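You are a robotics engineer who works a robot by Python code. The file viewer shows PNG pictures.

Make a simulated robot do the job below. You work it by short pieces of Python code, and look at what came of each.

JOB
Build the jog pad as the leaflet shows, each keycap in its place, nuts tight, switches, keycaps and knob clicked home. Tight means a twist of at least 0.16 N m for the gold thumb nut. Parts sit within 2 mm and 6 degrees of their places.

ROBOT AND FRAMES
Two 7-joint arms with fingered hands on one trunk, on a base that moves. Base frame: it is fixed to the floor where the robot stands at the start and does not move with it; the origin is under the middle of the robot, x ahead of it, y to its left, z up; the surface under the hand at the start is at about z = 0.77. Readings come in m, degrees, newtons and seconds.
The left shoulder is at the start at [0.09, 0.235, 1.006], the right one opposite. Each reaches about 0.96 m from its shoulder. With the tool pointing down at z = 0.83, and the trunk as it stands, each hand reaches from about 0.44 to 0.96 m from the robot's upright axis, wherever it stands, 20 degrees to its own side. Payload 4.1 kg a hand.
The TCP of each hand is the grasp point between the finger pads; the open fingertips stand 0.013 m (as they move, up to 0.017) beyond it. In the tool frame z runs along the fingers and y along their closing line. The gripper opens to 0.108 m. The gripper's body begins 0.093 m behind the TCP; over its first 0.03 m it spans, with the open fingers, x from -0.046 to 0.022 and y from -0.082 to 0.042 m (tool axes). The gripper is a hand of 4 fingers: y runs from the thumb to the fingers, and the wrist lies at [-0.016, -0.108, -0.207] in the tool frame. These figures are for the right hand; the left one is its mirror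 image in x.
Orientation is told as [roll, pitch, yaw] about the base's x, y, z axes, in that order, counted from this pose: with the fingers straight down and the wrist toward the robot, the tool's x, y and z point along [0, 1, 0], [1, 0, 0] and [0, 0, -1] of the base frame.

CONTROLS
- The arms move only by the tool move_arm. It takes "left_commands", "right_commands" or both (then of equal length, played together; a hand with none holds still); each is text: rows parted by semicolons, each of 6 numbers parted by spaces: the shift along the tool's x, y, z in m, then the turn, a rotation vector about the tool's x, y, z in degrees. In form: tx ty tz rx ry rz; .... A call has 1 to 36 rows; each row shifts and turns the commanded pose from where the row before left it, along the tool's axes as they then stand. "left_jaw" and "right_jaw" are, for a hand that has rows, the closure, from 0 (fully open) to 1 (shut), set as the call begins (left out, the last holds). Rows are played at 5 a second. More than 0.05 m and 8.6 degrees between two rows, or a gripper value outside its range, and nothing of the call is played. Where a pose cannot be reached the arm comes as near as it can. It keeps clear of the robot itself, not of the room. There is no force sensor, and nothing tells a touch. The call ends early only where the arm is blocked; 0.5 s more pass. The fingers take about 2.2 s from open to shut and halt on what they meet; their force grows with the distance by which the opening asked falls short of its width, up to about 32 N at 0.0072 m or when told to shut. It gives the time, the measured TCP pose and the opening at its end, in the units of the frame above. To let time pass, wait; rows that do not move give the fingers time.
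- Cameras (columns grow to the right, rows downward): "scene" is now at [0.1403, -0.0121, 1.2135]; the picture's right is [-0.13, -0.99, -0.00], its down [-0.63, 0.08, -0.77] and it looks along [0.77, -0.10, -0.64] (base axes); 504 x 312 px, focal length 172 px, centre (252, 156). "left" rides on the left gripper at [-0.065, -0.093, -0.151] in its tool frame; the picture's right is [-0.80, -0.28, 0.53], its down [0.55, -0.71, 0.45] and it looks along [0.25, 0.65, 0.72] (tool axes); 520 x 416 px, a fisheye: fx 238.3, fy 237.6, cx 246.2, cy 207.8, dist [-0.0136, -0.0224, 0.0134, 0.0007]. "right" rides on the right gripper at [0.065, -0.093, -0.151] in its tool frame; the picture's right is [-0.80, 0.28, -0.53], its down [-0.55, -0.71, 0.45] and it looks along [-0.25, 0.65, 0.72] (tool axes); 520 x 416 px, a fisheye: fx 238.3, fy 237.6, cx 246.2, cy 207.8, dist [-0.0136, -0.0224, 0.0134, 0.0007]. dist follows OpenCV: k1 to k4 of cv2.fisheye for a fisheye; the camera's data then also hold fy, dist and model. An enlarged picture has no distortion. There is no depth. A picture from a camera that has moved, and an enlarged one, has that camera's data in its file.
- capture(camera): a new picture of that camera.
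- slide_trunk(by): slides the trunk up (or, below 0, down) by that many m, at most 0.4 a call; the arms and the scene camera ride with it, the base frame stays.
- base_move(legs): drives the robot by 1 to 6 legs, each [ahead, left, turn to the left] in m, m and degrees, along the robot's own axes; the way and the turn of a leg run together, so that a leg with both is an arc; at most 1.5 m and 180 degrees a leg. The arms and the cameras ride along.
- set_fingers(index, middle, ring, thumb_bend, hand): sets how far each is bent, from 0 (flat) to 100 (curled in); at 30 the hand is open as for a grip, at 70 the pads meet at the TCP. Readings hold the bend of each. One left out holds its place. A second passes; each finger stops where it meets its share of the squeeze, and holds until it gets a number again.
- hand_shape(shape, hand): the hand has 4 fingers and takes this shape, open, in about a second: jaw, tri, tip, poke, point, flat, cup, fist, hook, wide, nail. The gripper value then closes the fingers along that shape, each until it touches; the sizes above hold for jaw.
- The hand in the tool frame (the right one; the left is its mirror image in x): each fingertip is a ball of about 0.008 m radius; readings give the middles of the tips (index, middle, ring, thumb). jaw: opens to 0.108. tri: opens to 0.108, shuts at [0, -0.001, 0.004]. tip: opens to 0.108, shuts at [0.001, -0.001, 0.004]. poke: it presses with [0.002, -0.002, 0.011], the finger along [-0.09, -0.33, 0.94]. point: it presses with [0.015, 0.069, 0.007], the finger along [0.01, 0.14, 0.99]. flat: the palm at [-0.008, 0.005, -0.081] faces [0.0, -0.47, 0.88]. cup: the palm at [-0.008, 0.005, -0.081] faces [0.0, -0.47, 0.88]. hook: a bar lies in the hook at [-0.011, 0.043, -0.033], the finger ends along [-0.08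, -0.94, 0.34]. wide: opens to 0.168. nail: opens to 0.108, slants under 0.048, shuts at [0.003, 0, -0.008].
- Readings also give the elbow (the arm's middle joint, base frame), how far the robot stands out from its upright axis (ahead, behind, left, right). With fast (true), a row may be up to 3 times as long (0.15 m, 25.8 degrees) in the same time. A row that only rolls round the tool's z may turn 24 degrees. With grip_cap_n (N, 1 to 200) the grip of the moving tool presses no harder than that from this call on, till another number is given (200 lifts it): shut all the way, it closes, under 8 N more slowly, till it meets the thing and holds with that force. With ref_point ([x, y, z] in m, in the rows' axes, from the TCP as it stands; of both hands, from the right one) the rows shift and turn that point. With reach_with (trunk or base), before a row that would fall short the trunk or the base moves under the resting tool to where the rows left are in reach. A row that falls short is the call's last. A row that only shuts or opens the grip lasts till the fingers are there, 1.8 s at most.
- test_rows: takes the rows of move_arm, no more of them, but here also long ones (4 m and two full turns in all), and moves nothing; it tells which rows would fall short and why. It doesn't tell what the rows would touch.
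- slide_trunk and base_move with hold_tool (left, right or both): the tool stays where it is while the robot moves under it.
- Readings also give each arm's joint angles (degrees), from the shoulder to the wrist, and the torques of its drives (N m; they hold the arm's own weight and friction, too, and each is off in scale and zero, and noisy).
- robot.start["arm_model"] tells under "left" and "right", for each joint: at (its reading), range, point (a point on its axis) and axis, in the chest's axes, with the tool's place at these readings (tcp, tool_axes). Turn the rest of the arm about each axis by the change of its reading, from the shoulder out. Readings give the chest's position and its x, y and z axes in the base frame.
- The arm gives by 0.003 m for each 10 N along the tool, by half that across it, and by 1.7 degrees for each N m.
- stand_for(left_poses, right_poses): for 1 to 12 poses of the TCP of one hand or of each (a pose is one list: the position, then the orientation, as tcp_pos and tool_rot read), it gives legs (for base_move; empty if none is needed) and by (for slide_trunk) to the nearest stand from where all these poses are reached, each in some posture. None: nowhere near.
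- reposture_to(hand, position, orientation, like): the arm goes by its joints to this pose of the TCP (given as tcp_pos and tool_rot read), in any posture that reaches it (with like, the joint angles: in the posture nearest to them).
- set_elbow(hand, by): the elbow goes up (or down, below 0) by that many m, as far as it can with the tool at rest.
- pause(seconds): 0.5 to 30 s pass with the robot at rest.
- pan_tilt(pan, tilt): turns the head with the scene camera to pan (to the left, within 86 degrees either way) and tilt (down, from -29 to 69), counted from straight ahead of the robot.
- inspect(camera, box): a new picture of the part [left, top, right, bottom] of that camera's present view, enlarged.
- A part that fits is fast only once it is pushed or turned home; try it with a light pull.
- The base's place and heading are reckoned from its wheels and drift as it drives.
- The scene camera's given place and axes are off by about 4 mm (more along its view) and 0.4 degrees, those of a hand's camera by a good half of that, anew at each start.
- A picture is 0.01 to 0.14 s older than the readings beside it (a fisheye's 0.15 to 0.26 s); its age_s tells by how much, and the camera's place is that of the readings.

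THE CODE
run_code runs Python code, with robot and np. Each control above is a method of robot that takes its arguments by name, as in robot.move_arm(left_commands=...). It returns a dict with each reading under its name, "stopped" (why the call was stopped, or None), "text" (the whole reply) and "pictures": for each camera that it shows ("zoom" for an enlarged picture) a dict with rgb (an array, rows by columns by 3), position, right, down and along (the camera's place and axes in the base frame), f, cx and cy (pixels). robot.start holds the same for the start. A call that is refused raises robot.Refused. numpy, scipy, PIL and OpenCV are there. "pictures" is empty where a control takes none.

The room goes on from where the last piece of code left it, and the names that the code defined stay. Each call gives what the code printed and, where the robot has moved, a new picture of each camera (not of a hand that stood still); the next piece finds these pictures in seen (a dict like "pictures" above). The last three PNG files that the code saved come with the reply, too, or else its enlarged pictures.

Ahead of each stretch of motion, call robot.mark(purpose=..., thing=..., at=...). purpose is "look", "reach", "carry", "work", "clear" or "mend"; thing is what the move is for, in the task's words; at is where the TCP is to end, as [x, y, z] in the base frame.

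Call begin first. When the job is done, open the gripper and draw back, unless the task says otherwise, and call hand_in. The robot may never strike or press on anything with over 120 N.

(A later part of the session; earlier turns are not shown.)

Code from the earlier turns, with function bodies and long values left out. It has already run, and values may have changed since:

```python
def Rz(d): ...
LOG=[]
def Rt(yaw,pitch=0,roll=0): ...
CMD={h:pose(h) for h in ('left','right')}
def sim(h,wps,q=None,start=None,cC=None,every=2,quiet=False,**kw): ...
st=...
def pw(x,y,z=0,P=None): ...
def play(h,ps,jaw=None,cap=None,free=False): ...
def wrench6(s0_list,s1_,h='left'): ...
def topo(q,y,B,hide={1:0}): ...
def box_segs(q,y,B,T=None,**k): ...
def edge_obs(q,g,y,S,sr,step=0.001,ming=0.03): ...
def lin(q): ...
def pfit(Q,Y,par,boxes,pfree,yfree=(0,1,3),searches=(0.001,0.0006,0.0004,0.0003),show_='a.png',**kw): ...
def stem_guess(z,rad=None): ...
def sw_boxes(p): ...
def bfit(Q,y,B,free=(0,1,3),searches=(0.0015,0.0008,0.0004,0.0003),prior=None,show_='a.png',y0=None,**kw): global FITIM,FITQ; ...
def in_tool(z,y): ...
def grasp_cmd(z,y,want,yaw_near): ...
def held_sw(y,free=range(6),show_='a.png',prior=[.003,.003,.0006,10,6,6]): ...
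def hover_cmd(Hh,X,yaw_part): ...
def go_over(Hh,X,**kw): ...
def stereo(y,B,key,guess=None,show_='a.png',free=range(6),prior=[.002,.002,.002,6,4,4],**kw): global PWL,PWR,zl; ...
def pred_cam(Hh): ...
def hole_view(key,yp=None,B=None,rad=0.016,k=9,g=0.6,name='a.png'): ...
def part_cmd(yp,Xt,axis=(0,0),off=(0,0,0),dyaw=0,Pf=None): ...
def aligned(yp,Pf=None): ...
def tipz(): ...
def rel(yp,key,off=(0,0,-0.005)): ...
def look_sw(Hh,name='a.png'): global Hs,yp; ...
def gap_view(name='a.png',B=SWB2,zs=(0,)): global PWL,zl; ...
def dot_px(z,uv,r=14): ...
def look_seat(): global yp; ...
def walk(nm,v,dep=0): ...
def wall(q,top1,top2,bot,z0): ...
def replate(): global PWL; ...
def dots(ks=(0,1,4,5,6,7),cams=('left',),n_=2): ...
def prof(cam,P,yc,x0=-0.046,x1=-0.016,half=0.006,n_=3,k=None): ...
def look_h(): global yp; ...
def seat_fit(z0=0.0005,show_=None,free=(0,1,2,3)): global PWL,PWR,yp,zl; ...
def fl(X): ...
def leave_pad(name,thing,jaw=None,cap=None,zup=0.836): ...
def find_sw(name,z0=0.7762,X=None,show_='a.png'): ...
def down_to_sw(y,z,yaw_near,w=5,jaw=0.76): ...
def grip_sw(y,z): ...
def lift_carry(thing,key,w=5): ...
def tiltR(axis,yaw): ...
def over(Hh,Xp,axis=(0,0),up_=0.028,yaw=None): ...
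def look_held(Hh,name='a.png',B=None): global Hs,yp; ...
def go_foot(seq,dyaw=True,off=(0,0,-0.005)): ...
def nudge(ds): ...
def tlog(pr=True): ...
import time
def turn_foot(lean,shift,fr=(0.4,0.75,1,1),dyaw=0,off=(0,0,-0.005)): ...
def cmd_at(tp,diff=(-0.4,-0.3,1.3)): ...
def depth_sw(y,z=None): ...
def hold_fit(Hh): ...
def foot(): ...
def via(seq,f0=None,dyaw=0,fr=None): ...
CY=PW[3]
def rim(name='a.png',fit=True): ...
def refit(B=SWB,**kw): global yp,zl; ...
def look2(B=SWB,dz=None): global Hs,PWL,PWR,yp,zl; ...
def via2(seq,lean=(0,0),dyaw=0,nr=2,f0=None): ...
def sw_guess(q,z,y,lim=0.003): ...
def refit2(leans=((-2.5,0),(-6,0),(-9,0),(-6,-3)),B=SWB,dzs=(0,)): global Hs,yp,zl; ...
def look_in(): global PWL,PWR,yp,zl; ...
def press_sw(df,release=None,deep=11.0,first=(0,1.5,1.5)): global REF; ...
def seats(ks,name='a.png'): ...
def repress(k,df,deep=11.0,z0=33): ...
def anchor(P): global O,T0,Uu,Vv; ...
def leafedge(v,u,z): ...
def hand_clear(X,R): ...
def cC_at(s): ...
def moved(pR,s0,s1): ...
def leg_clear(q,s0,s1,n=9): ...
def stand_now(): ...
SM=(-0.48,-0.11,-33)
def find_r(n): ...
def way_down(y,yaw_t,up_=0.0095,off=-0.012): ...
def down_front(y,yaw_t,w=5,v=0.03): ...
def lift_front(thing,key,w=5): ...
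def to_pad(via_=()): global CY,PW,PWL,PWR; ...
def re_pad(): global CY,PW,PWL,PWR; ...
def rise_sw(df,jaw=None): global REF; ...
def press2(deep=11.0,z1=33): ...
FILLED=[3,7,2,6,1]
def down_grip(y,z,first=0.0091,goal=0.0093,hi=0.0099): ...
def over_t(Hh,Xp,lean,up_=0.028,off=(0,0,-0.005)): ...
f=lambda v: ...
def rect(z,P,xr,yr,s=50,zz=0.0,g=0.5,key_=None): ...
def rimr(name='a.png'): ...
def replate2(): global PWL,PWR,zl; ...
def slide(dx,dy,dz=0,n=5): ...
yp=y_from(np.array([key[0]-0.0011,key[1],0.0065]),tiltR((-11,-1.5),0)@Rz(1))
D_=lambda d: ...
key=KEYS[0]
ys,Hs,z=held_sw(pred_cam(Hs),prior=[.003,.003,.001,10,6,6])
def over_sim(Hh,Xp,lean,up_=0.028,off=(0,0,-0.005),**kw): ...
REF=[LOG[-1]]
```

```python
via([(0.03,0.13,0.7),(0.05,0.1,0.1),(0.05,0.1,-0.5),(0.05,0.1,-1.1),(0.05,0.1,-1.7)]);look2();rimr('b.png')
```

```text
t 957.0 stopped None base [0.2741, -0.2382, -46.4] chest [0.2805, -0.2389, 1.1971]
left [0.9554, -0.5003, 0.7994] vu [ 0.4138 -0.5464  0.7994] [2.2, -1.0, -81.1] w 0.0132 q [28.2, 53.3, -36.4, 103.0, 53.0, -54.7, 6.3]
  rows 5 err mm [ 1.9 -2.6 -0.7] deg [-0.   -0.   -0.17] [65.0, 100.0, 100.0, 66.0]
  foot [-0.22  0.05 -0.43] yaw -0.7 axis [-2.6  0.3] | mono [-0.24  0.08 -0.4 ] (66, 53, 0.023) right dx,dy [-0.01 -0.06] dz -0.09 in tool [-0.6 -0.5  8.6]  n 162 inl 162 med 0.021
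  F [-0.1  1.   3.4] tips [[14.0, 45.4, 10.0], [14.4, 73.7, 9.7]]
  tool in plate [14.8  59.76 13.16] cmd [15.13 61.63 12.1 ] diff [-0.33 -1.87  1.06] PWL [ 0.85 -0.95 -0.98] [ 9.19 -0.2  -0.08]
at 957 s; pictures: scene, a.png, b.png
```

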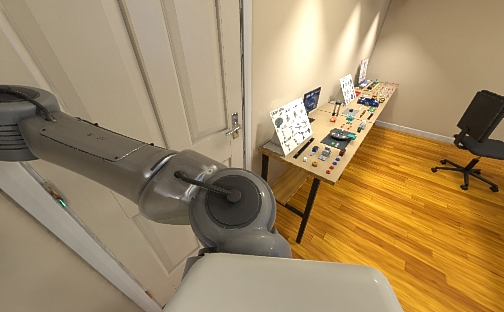

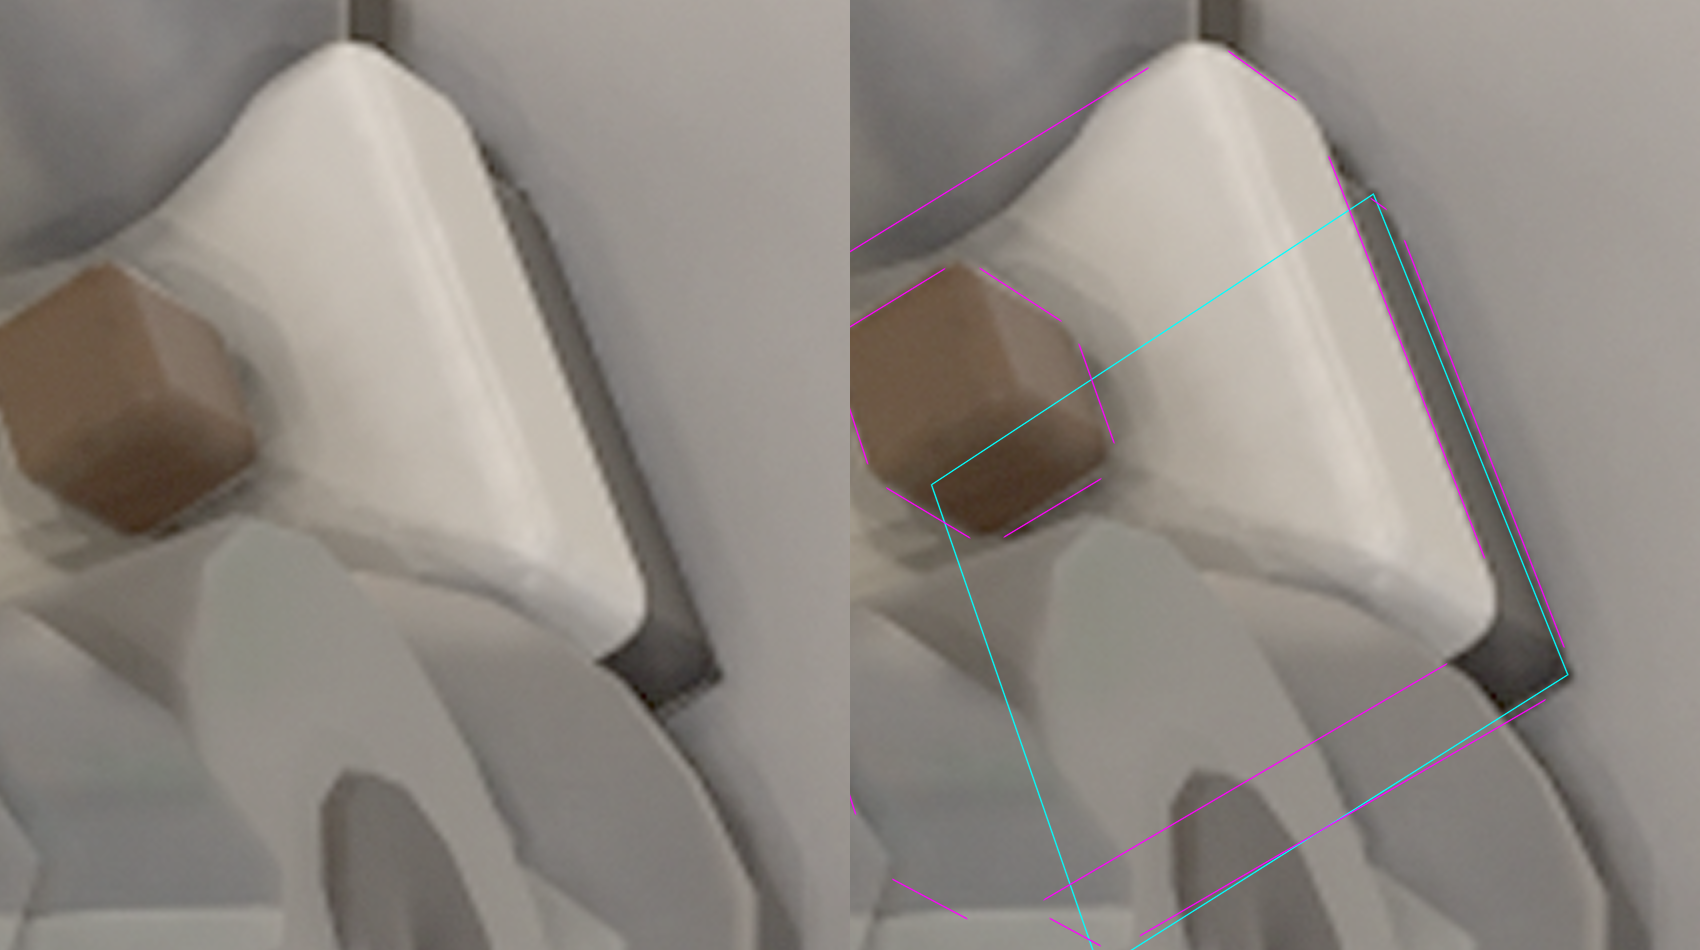

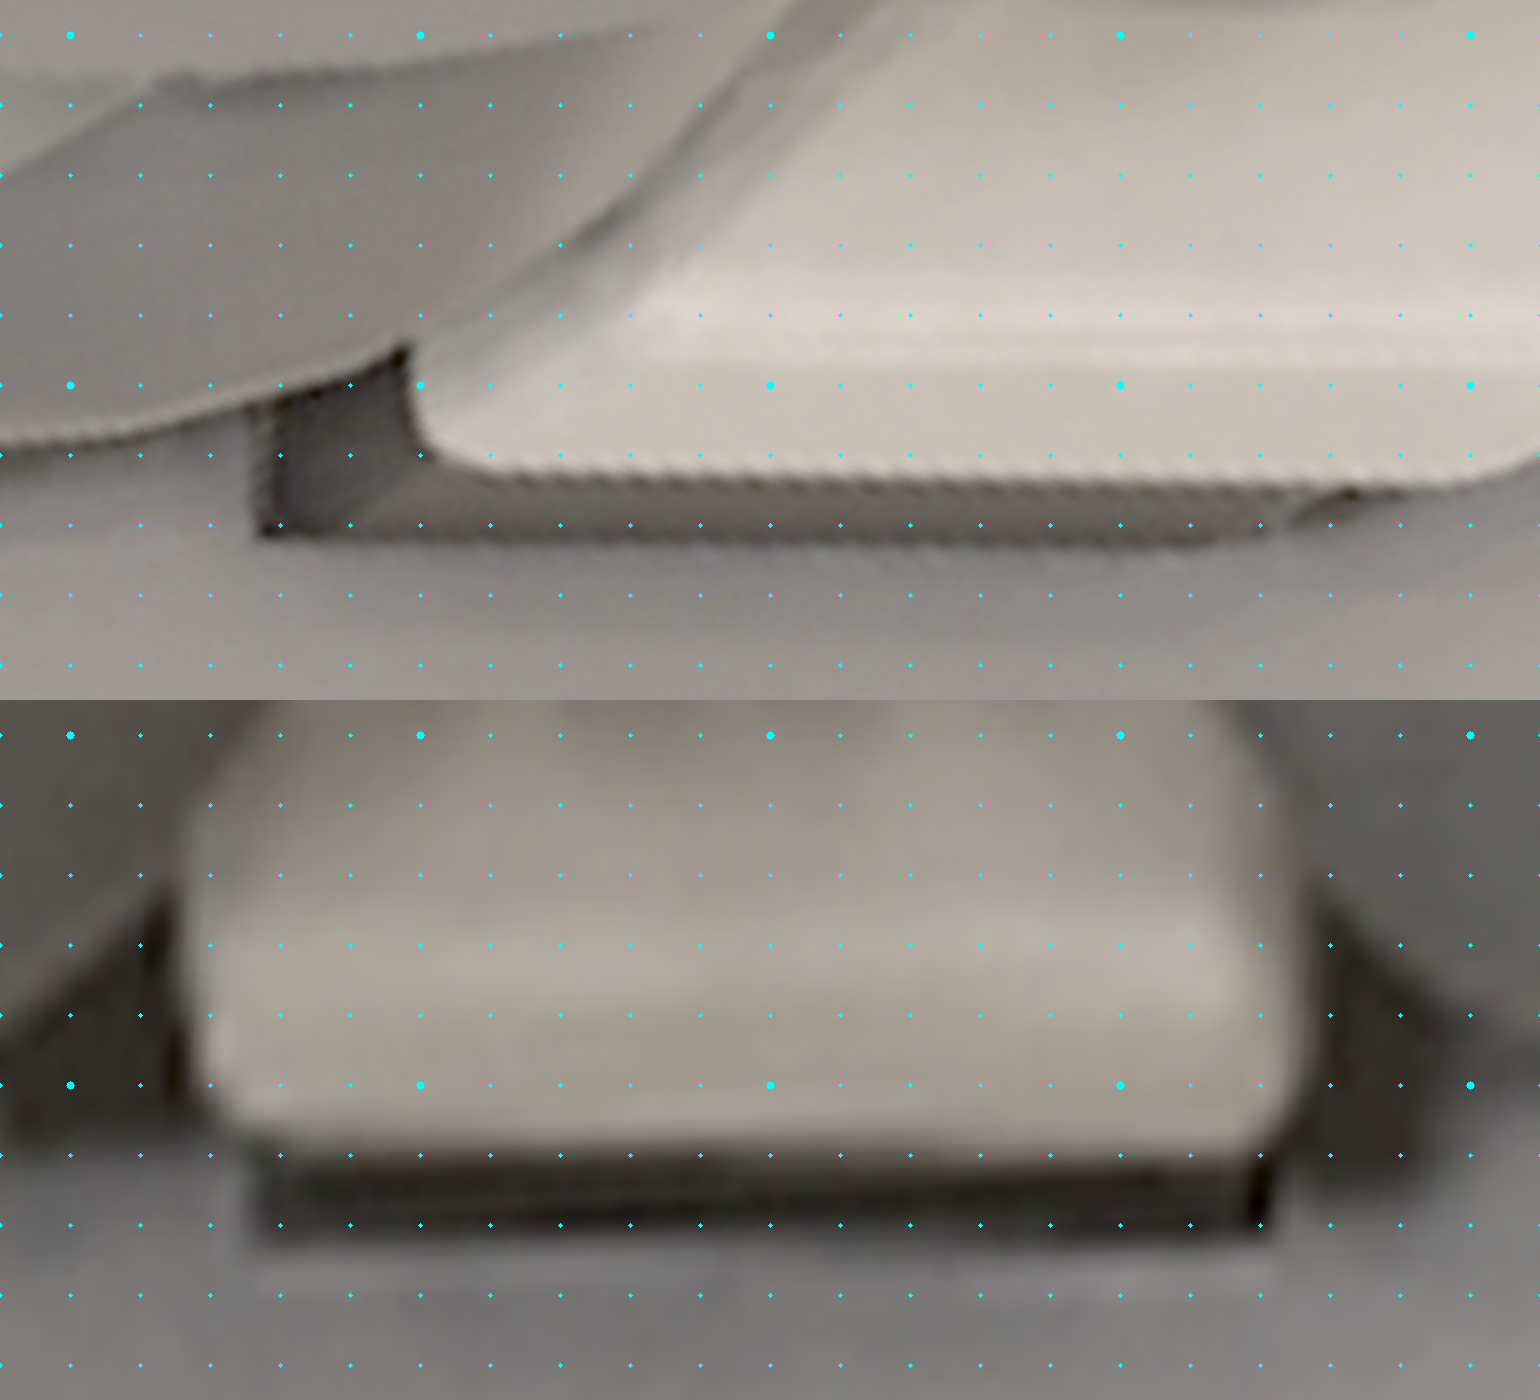

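```python
slide(0.8,-0.1,-0.7,n=3);look2();rimr('b.png')
```

```text
t 958.1 stopped None base [0.2741, -0.2382, -46.4] chest [0.2805, -0.239, 1.197]
left [0.9545, -0.5003, 0.8008] vu [ 0.4129 -0.5463  0.8008] [2.1, -0.9, -81.1] w 0.0125 q [28.1, 53.5, -36.4, 103.0, 53.2, -54.7, 6.2]
  rows 3 err mm [ 0.2 -2.6  1.4] deg [ 0.08  0.11 -0.17] [65.0, 100.0, 100.0, 66.0]
  tool in plate [15.03 59.95 12.89] cmd [15.93 61.53 11.4 ] diff [-0.9  -1.58  1.49] PWL [ 1.67  0.33 -0.51] [9.3  0.01 0.  ]
  F [ 0.7 -0.2  3. ] tips [[14.2, 45.6, 9.8], [15.4, 72.5, 10.4]]
  foot [-0.14  0.18 -0.62] yaw -0.5 axis [-1.7  0.6] | mono [-0.11  0.14 -0.68] (66, 55, 0.035) right dx,dy [0.04 0.1 ] dz 0.15 in tool [-0.6 -0.4  8.5]  n 162 inl 162 med 0.023
  F [ 0.7 -0.2  3. ] tips [[14.2, 45.6, 9.8], [15.4, 72.5, 10.5]]
  tool in plate [15.04 59.98 12.92] cmd [15.93 61.53 11.4 ] diff [-0.89 -1.55  1.52] PWL [ 1.68  0.3  -0.53] [ 9.29 -0.11 -0.03]
at 958 s; pictures: scene, a.png, b.png
```

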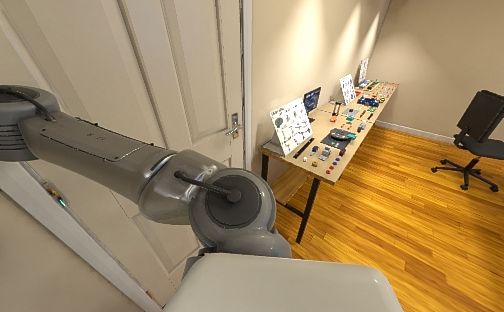

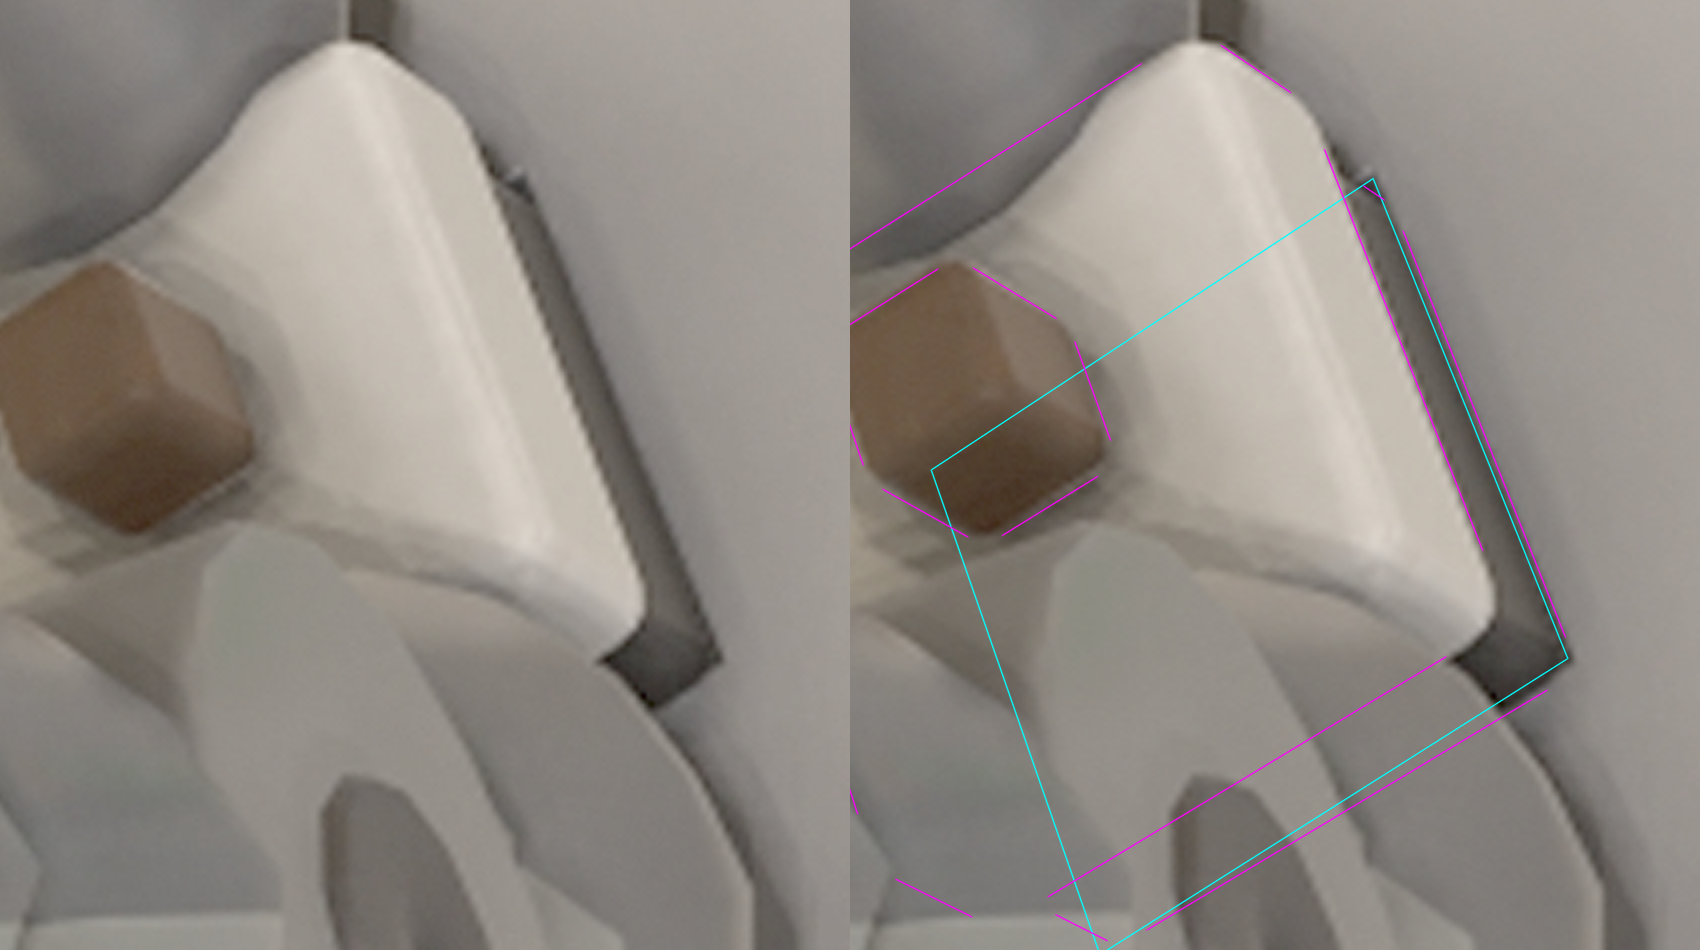

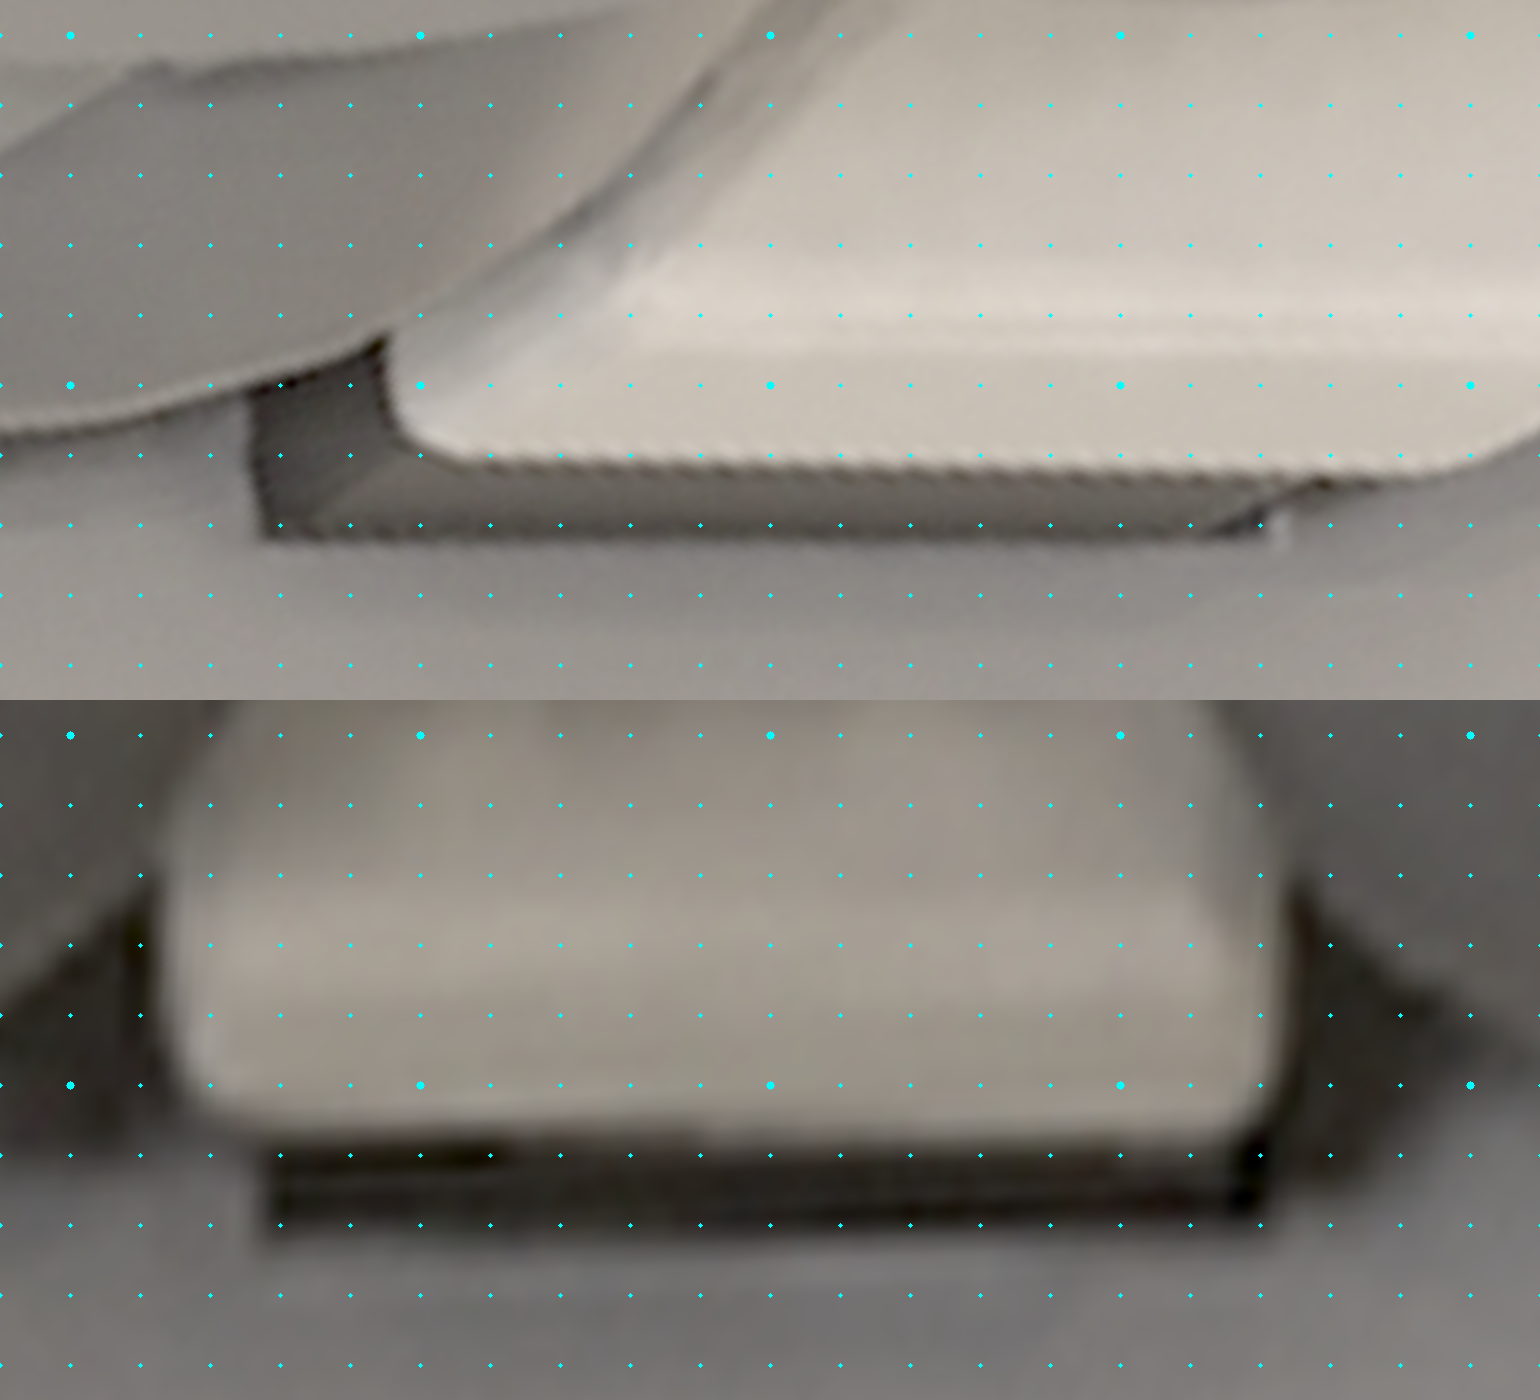

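```python
slide(0.0,-0.9,-0.4,n=3);look2();rimr('b.png')
```

```text
t 959.2 stopped None base [0.2741, -0.2382, -46.4] chest [0.2819, -0.2389, 1.1981]
left [0.9549, -0.5008, 0.8008] vu [ 0.4132 -0.5469  0.8008] [2.1, -0.9, -81.1] w 0.0117 q [28.3, 53.4, -36.5, 102.8, 53.2, -54.7, 6.1]
  rows 3 err mm [ 0.4 -2.2  1.8] deg [ 0.08  0.11 -0.17] [65.0, 100.0, 100.0, 67.0]
  tool in plate [15.63 59.57 13.26] cmd [15.93 60.63 11.  ] diff [-0.3  -1.06  2.26] PWL [ 0.76  0.13 -0.42] [ 9.17 -0.1  -0.05]
  F [0.5 1.2 4.8] tips [[14.8, 45.2, 10.1], [15.3, 73.5, 9.7]]
  foot [-0.24  0.55 -0.64] yaw 0.7 axis [ 1.9 -1.4] | mono [-0.27  0.58 -0.58] (66, 32, 0.165) right dx,dy [ 0.24 -0.1 ] dz -0.16 in tool [-1.1 -1.   8.8]  n 162 inl 162 med 0.023
  F [0.5 1.2 4.8] tips [[14.8, 45.2, 10.1], [15.3, 73.5, 9.7]]
  tool in plate [15.64 59.55 13.23] cmd [15.93 60.63 11.  ] diff [-0.3  -1.07  2.23] PWL [ 0.75  0.15 -0.4 ] [ 9.18 -0.06 -0.03]
at 959 s; pictures: scene, a.png, b.png
```

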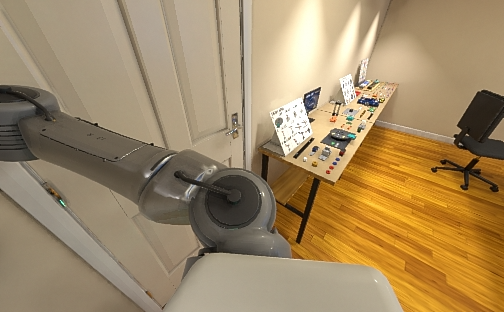

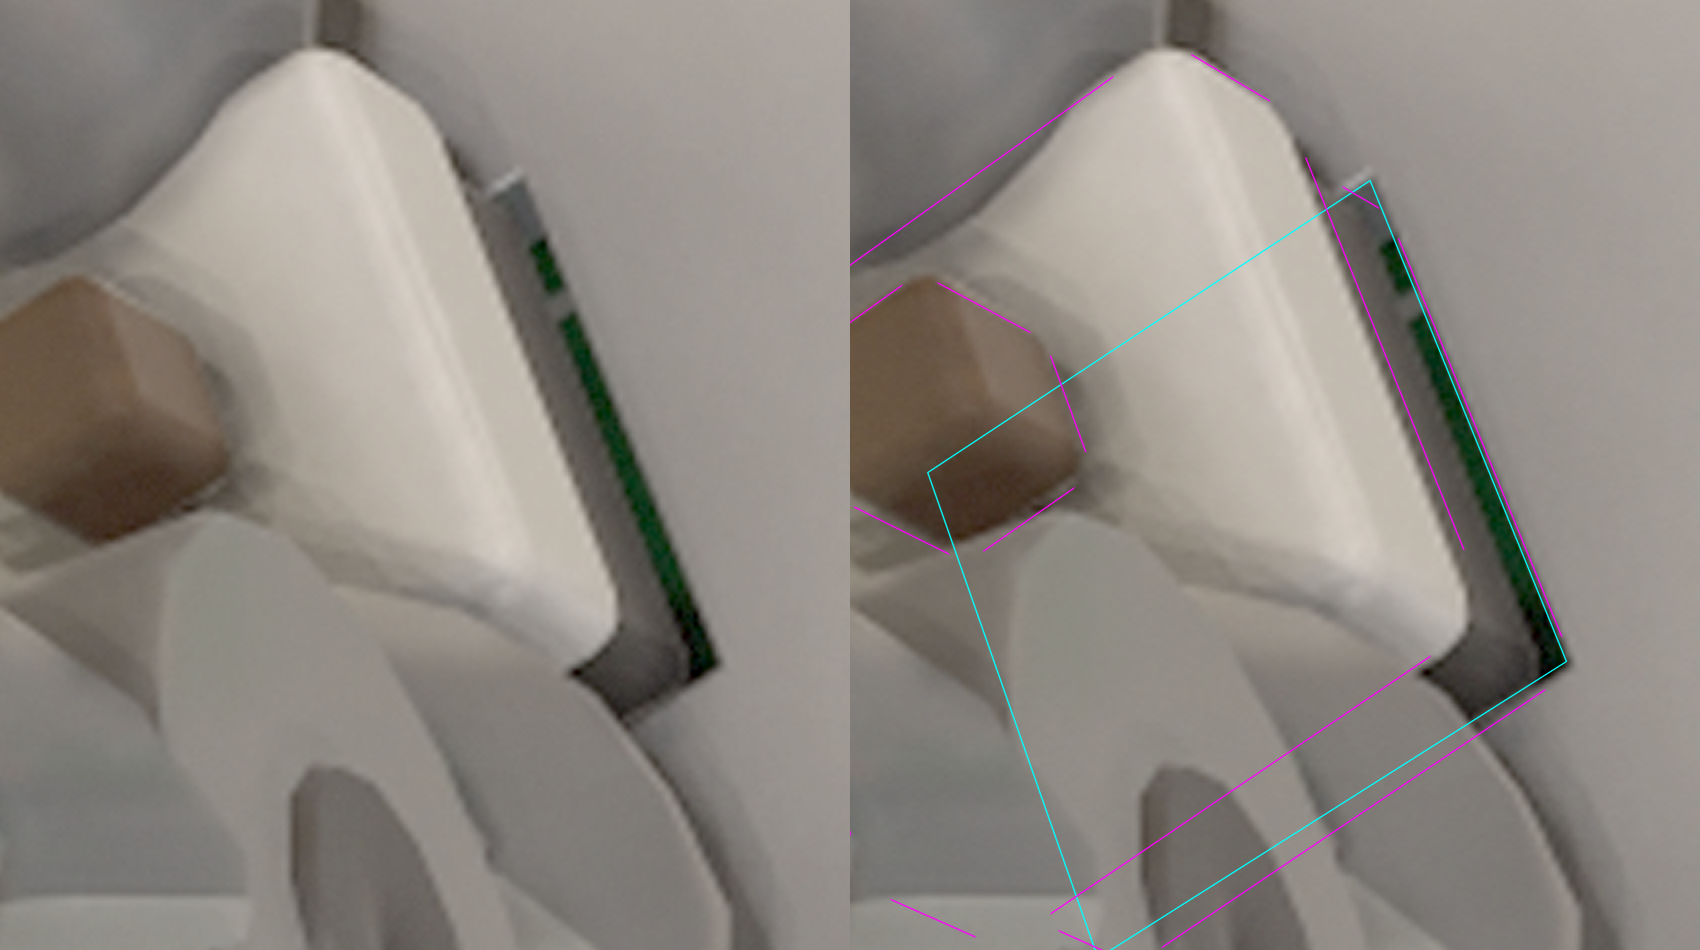

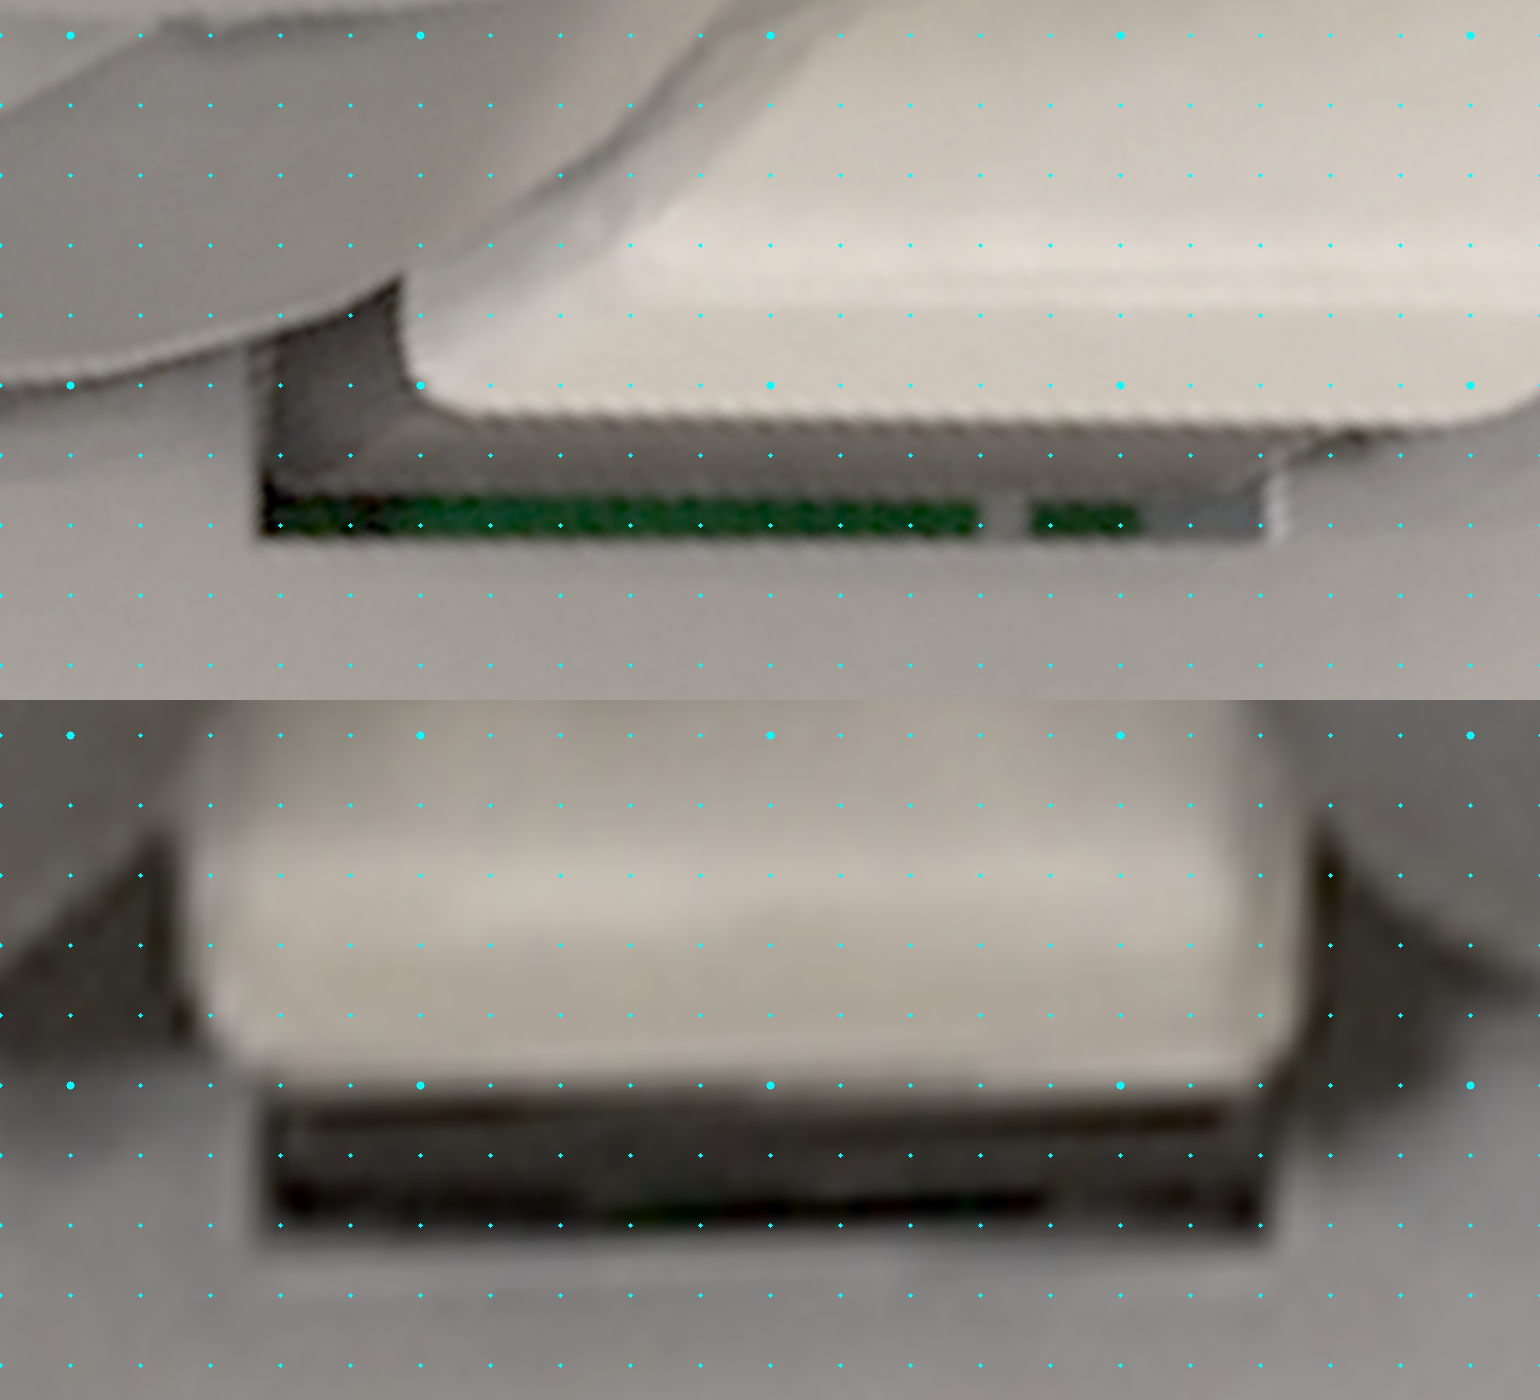

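```python
slide(-0.8,-0.4,0,n=4)
```

```text
t 960.5 stopped None base [0.2741, -0.2382, -46.4] chest [0.2822, -0.2389, 1.1981]
left [0.9548, -0.5003, 0.7991] vu [ 0.4132 -0.5464  0.7991] [2.2, -0.9, -81.1] w 0.0123 q [28.3, 53.3, -36.5, 102.9, 53.0, -54.8, 6.3]
  rows 4 err mm [ 1.1 -1.2  0.1] deg [ 0.1   0.02 -0.17] [65.0, 100.0, 100.0, 67.0]
  tool in plate [15.23 59.33 13.24] cmd [15.13 60.23 11.  ] diff [ 0.1  -0.9   2.24] PWL [ 0.04 -0.37  0.77] [ 9.19 -0.16 -0.13]
  F [-0.8  2.3  5. ] tips [[14.4, 45.0, 10.1], [14.9, 73.3, 9.7]]
at 960 s; pictures: scene, a.png
```

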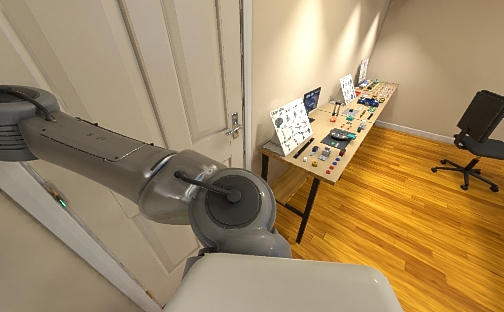

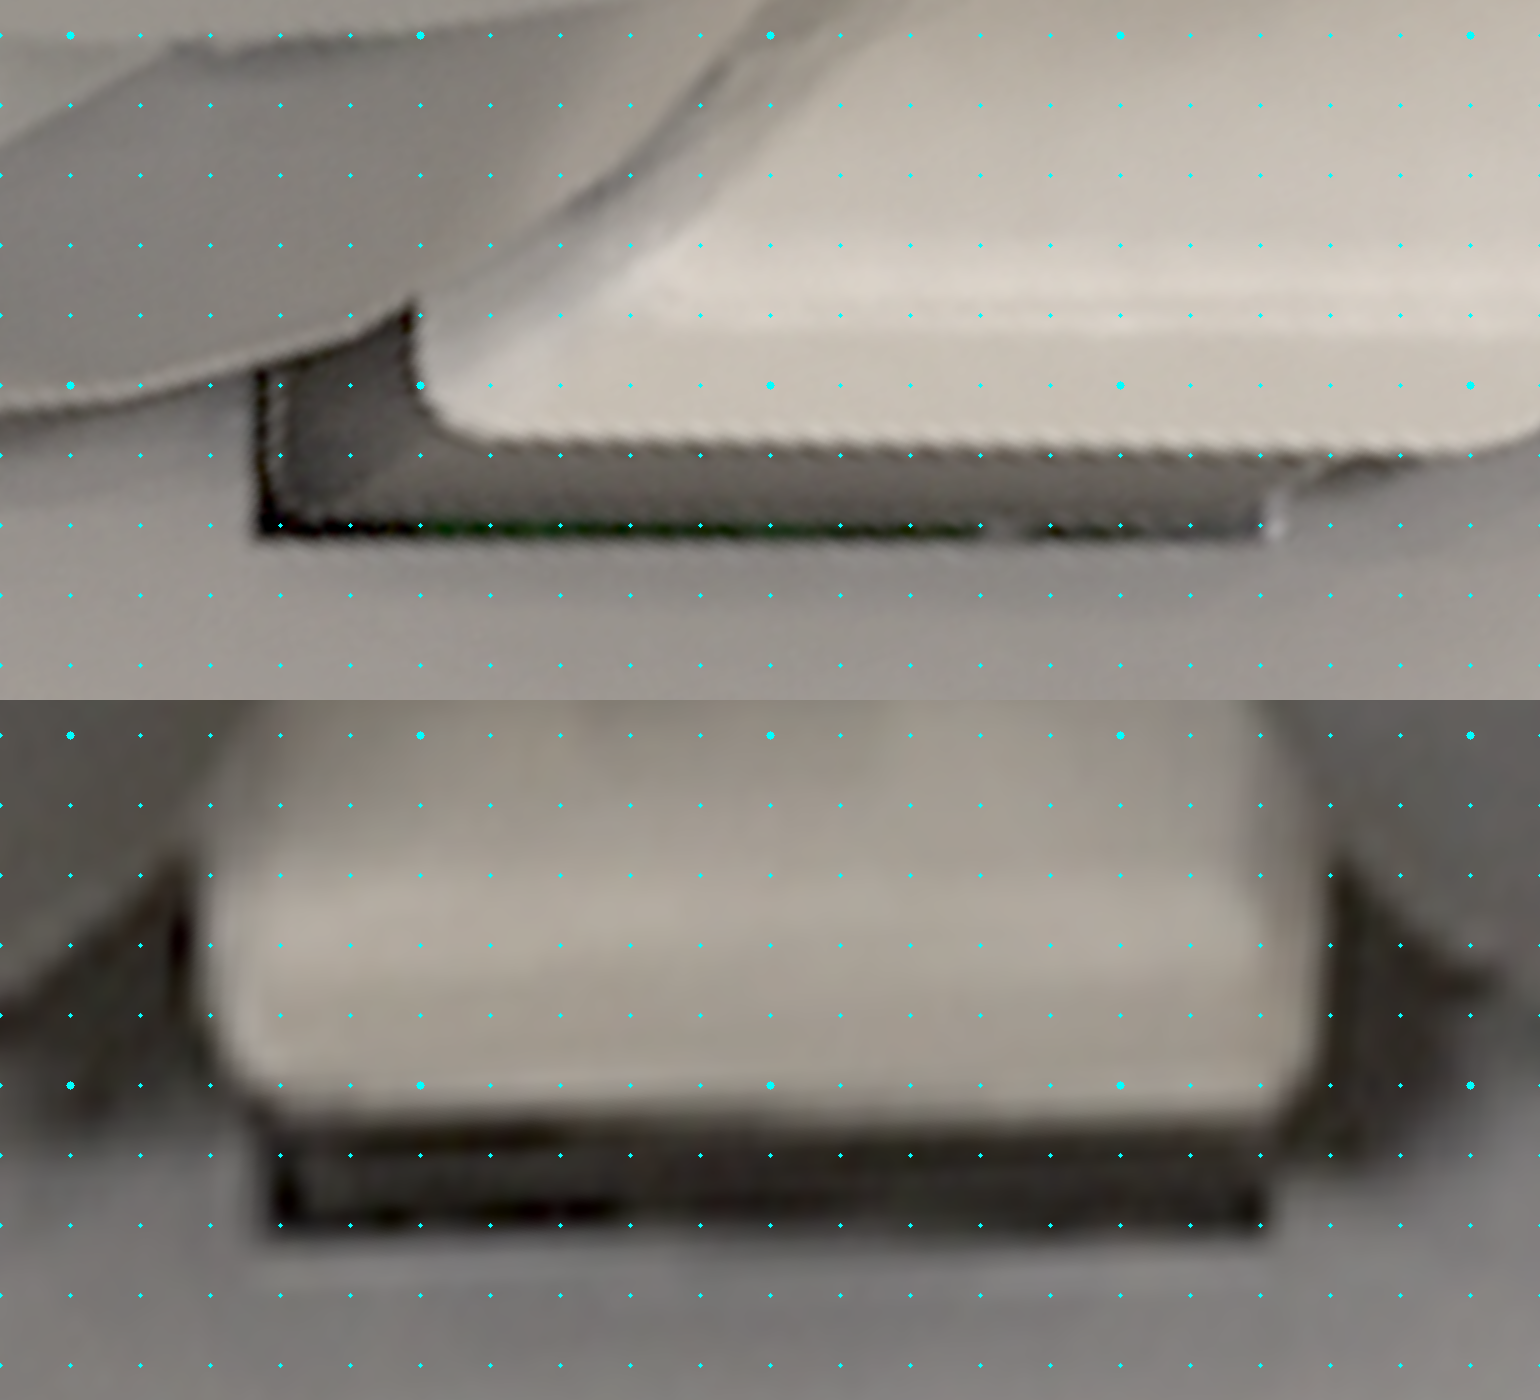

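```python
def let_go(d0=(0.3,0.3,0.3)):
    p0,R0=CMD['left'];D_=lambda d:p0+Rz(CY)@(np.array(d)+d0)/1000
    robot.mark(purpose='clear',thing='switch',at=fl(D_((0.2,1.8,2.7))))
    play('left',[(D_((0,0,0)),R0),(D_((0.1,0.8,1.2)),R0),(D_((0.2,1.8,2.7)),R0)],jaw=0.83,cap=5)
    replate2();tlog();print('  F',np.round(wrench6(REF,st)[0][:3],1),'tips',tipz().tolist());hole_view(key)
let_go()
```

```text
t 962.0 stopped None base [0.2741, -0.2382, -46.4] chest [0.2814, -0.2399, 1.1966]
left [0.9545, -0.4986, 0.8011] vu [ 0.4131 -0.5446  0.8011] [2.2, -1.0, -81.1] w 0.0217 q [28.1, 53.7, -36.3, 103.3, 53.2, -54.7, 6.3]
  rows 3 err mm [ 0.6 -1.6 -0.9] deg [-0.   -0.   -0.17] [63.0, 98.0, 99.0, 62.0]
  tool in plate [15.92 61.07 14.43] cmd [15.63 62.33 14.  ] diff [ 0.29 -1.25  0.43] PWL [ 0.82  0.88 -0.04] [ 9.16 -0.    0.03]
  F [0.  0.2 0.5] tips [[16.2, 43.3, 10.8], [17.1, 78.8, 11.9]]
at 962 s; pictures: scene, left, a.png
```

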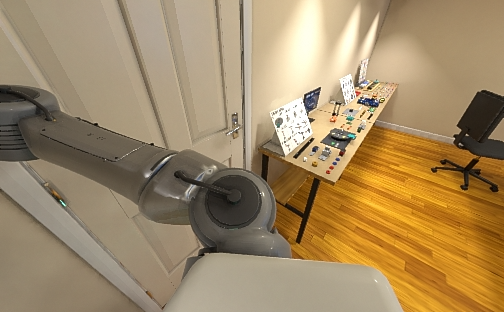

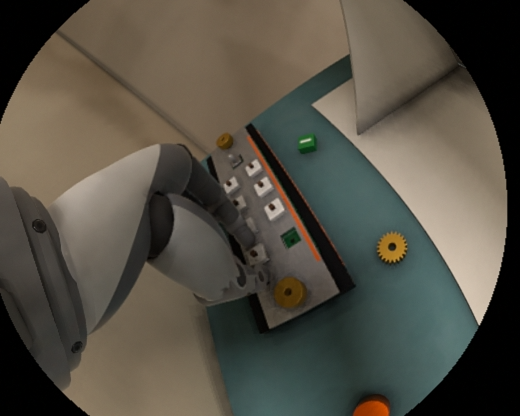

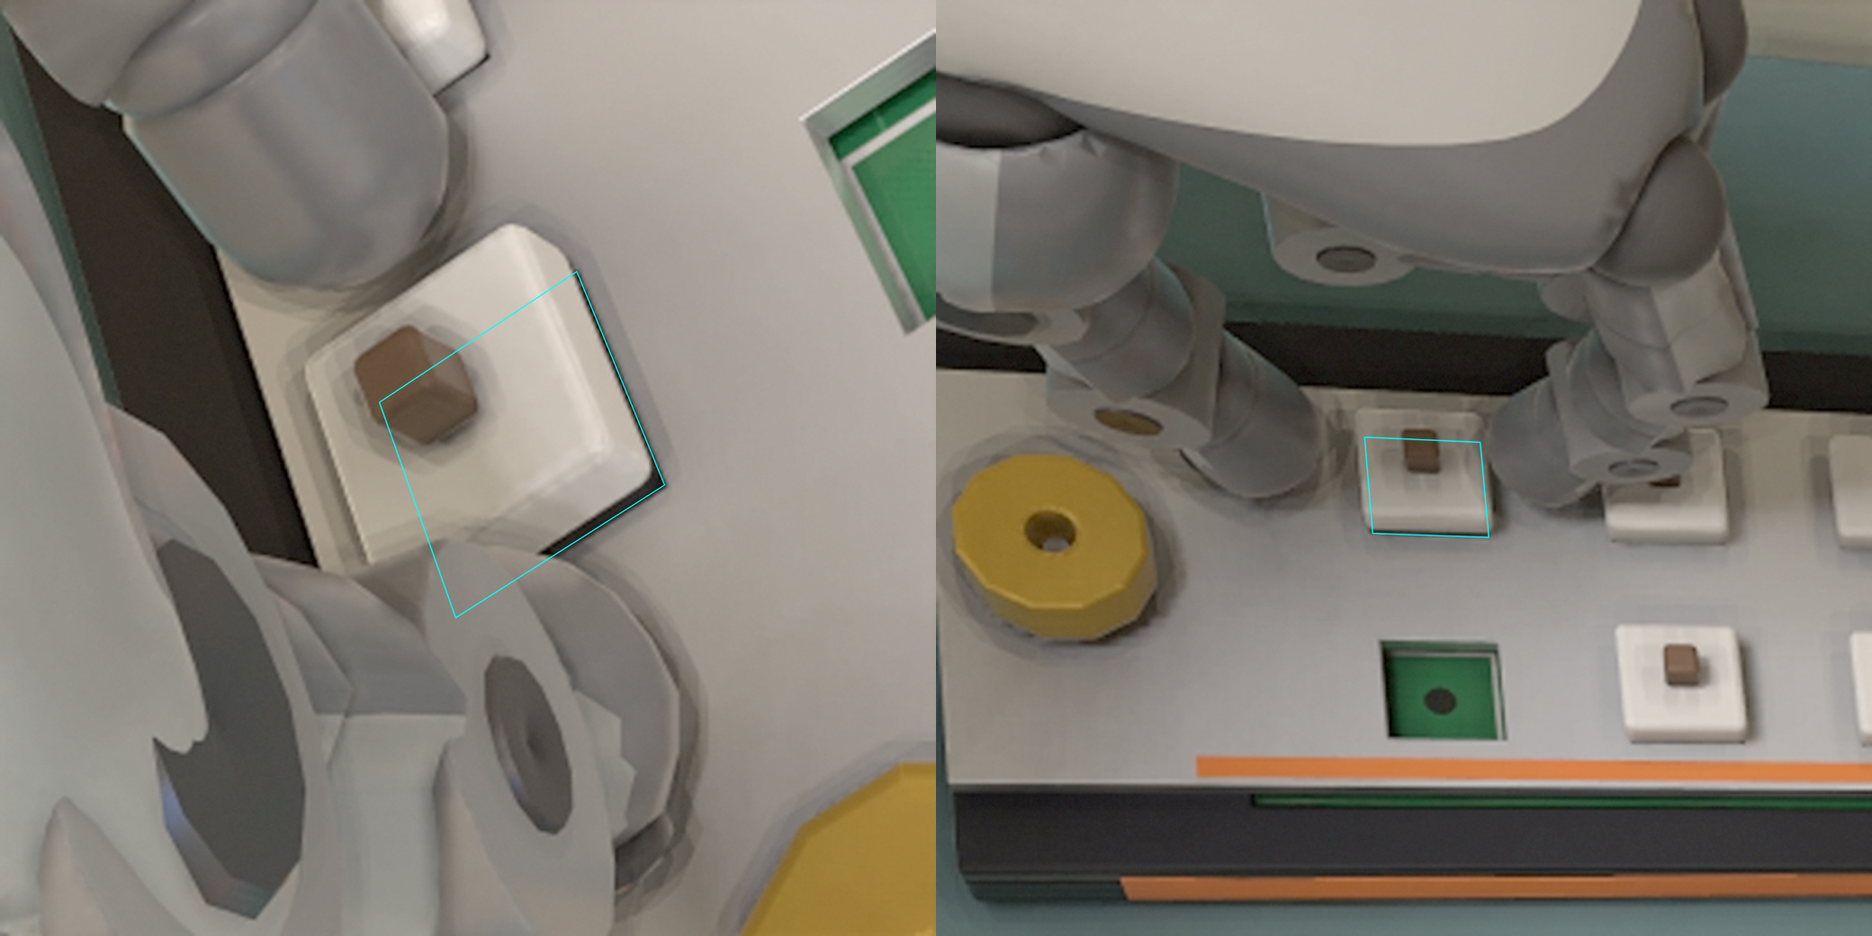

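```python
rise_sw((0.2,-1.3,0.3),0.81)
look_in()
if abs(yp[3])<2 and yp[2]<0.0022:
    press2();FILLED.append(0);seat_fit();seats([0,1,5,2,6])
```

```text
t 963.4 stopped None base [0.2741, -0.2382, -46.4] chest [0.2815, -0.24, 1.1966]
left [0.9559, -0.4964, 0.8174] vu [ 0.4147 -0.5426  0.8174] [0.2, 0.1, -81.1] w 0.0234 q [29.7, 55.0, -35.5, 103.6, 57.8, -56.9, 6.0]
  rows 5 err mm [ 0.5 -1.3 -1.3] deg [ 0.13 -0.18 -0.24] [62.0, 93.0, 95.0, 62.0]
  in hole [0.04 0.03 1.69] yaw 0.3 axis [-0.3  0.3] (62, 61, 0.011) tips [[17.3, 44.1, 27.2], [17.8, 81.3, 28.2]]
  tool in plate [16.92 62.58 30.83] cmd [17.4 63.9 30.7] diff [-0.48 -1.32  0.13] PWL [ 0.61  0.75 -1.31] [9.15 0.12 0.24]
diff [-0.48 -1.32  0.63]
t 967.5 stopped None base [0.2741, -0.2381, -46.4] chest [0.2815, -0.2399, 1.1966]
left [0.9572, -0.495, 0.8201] vu [ 0.4161 -0.5414  0.8201] [0.1, 0.1, -81.1] w 0.0002 q [29.8, 55.2, -35.4, 103.7, 58.0, -57.1, 6.0]
  rows 13 err mm [ 1.1 -0.  -0.3] deg [ 0.11 -0.08 -0.24] [70.0, 97.0, 99.0, 70.0]
  seat [0.07 0.24 0.24] [-89.9   0.    0. ] (76, 56, 0.025) tip [15.5, 60.0, 28.7] F [0.3 0.7 0.7]
at 973 s; pictures: scene, left, a.png
```

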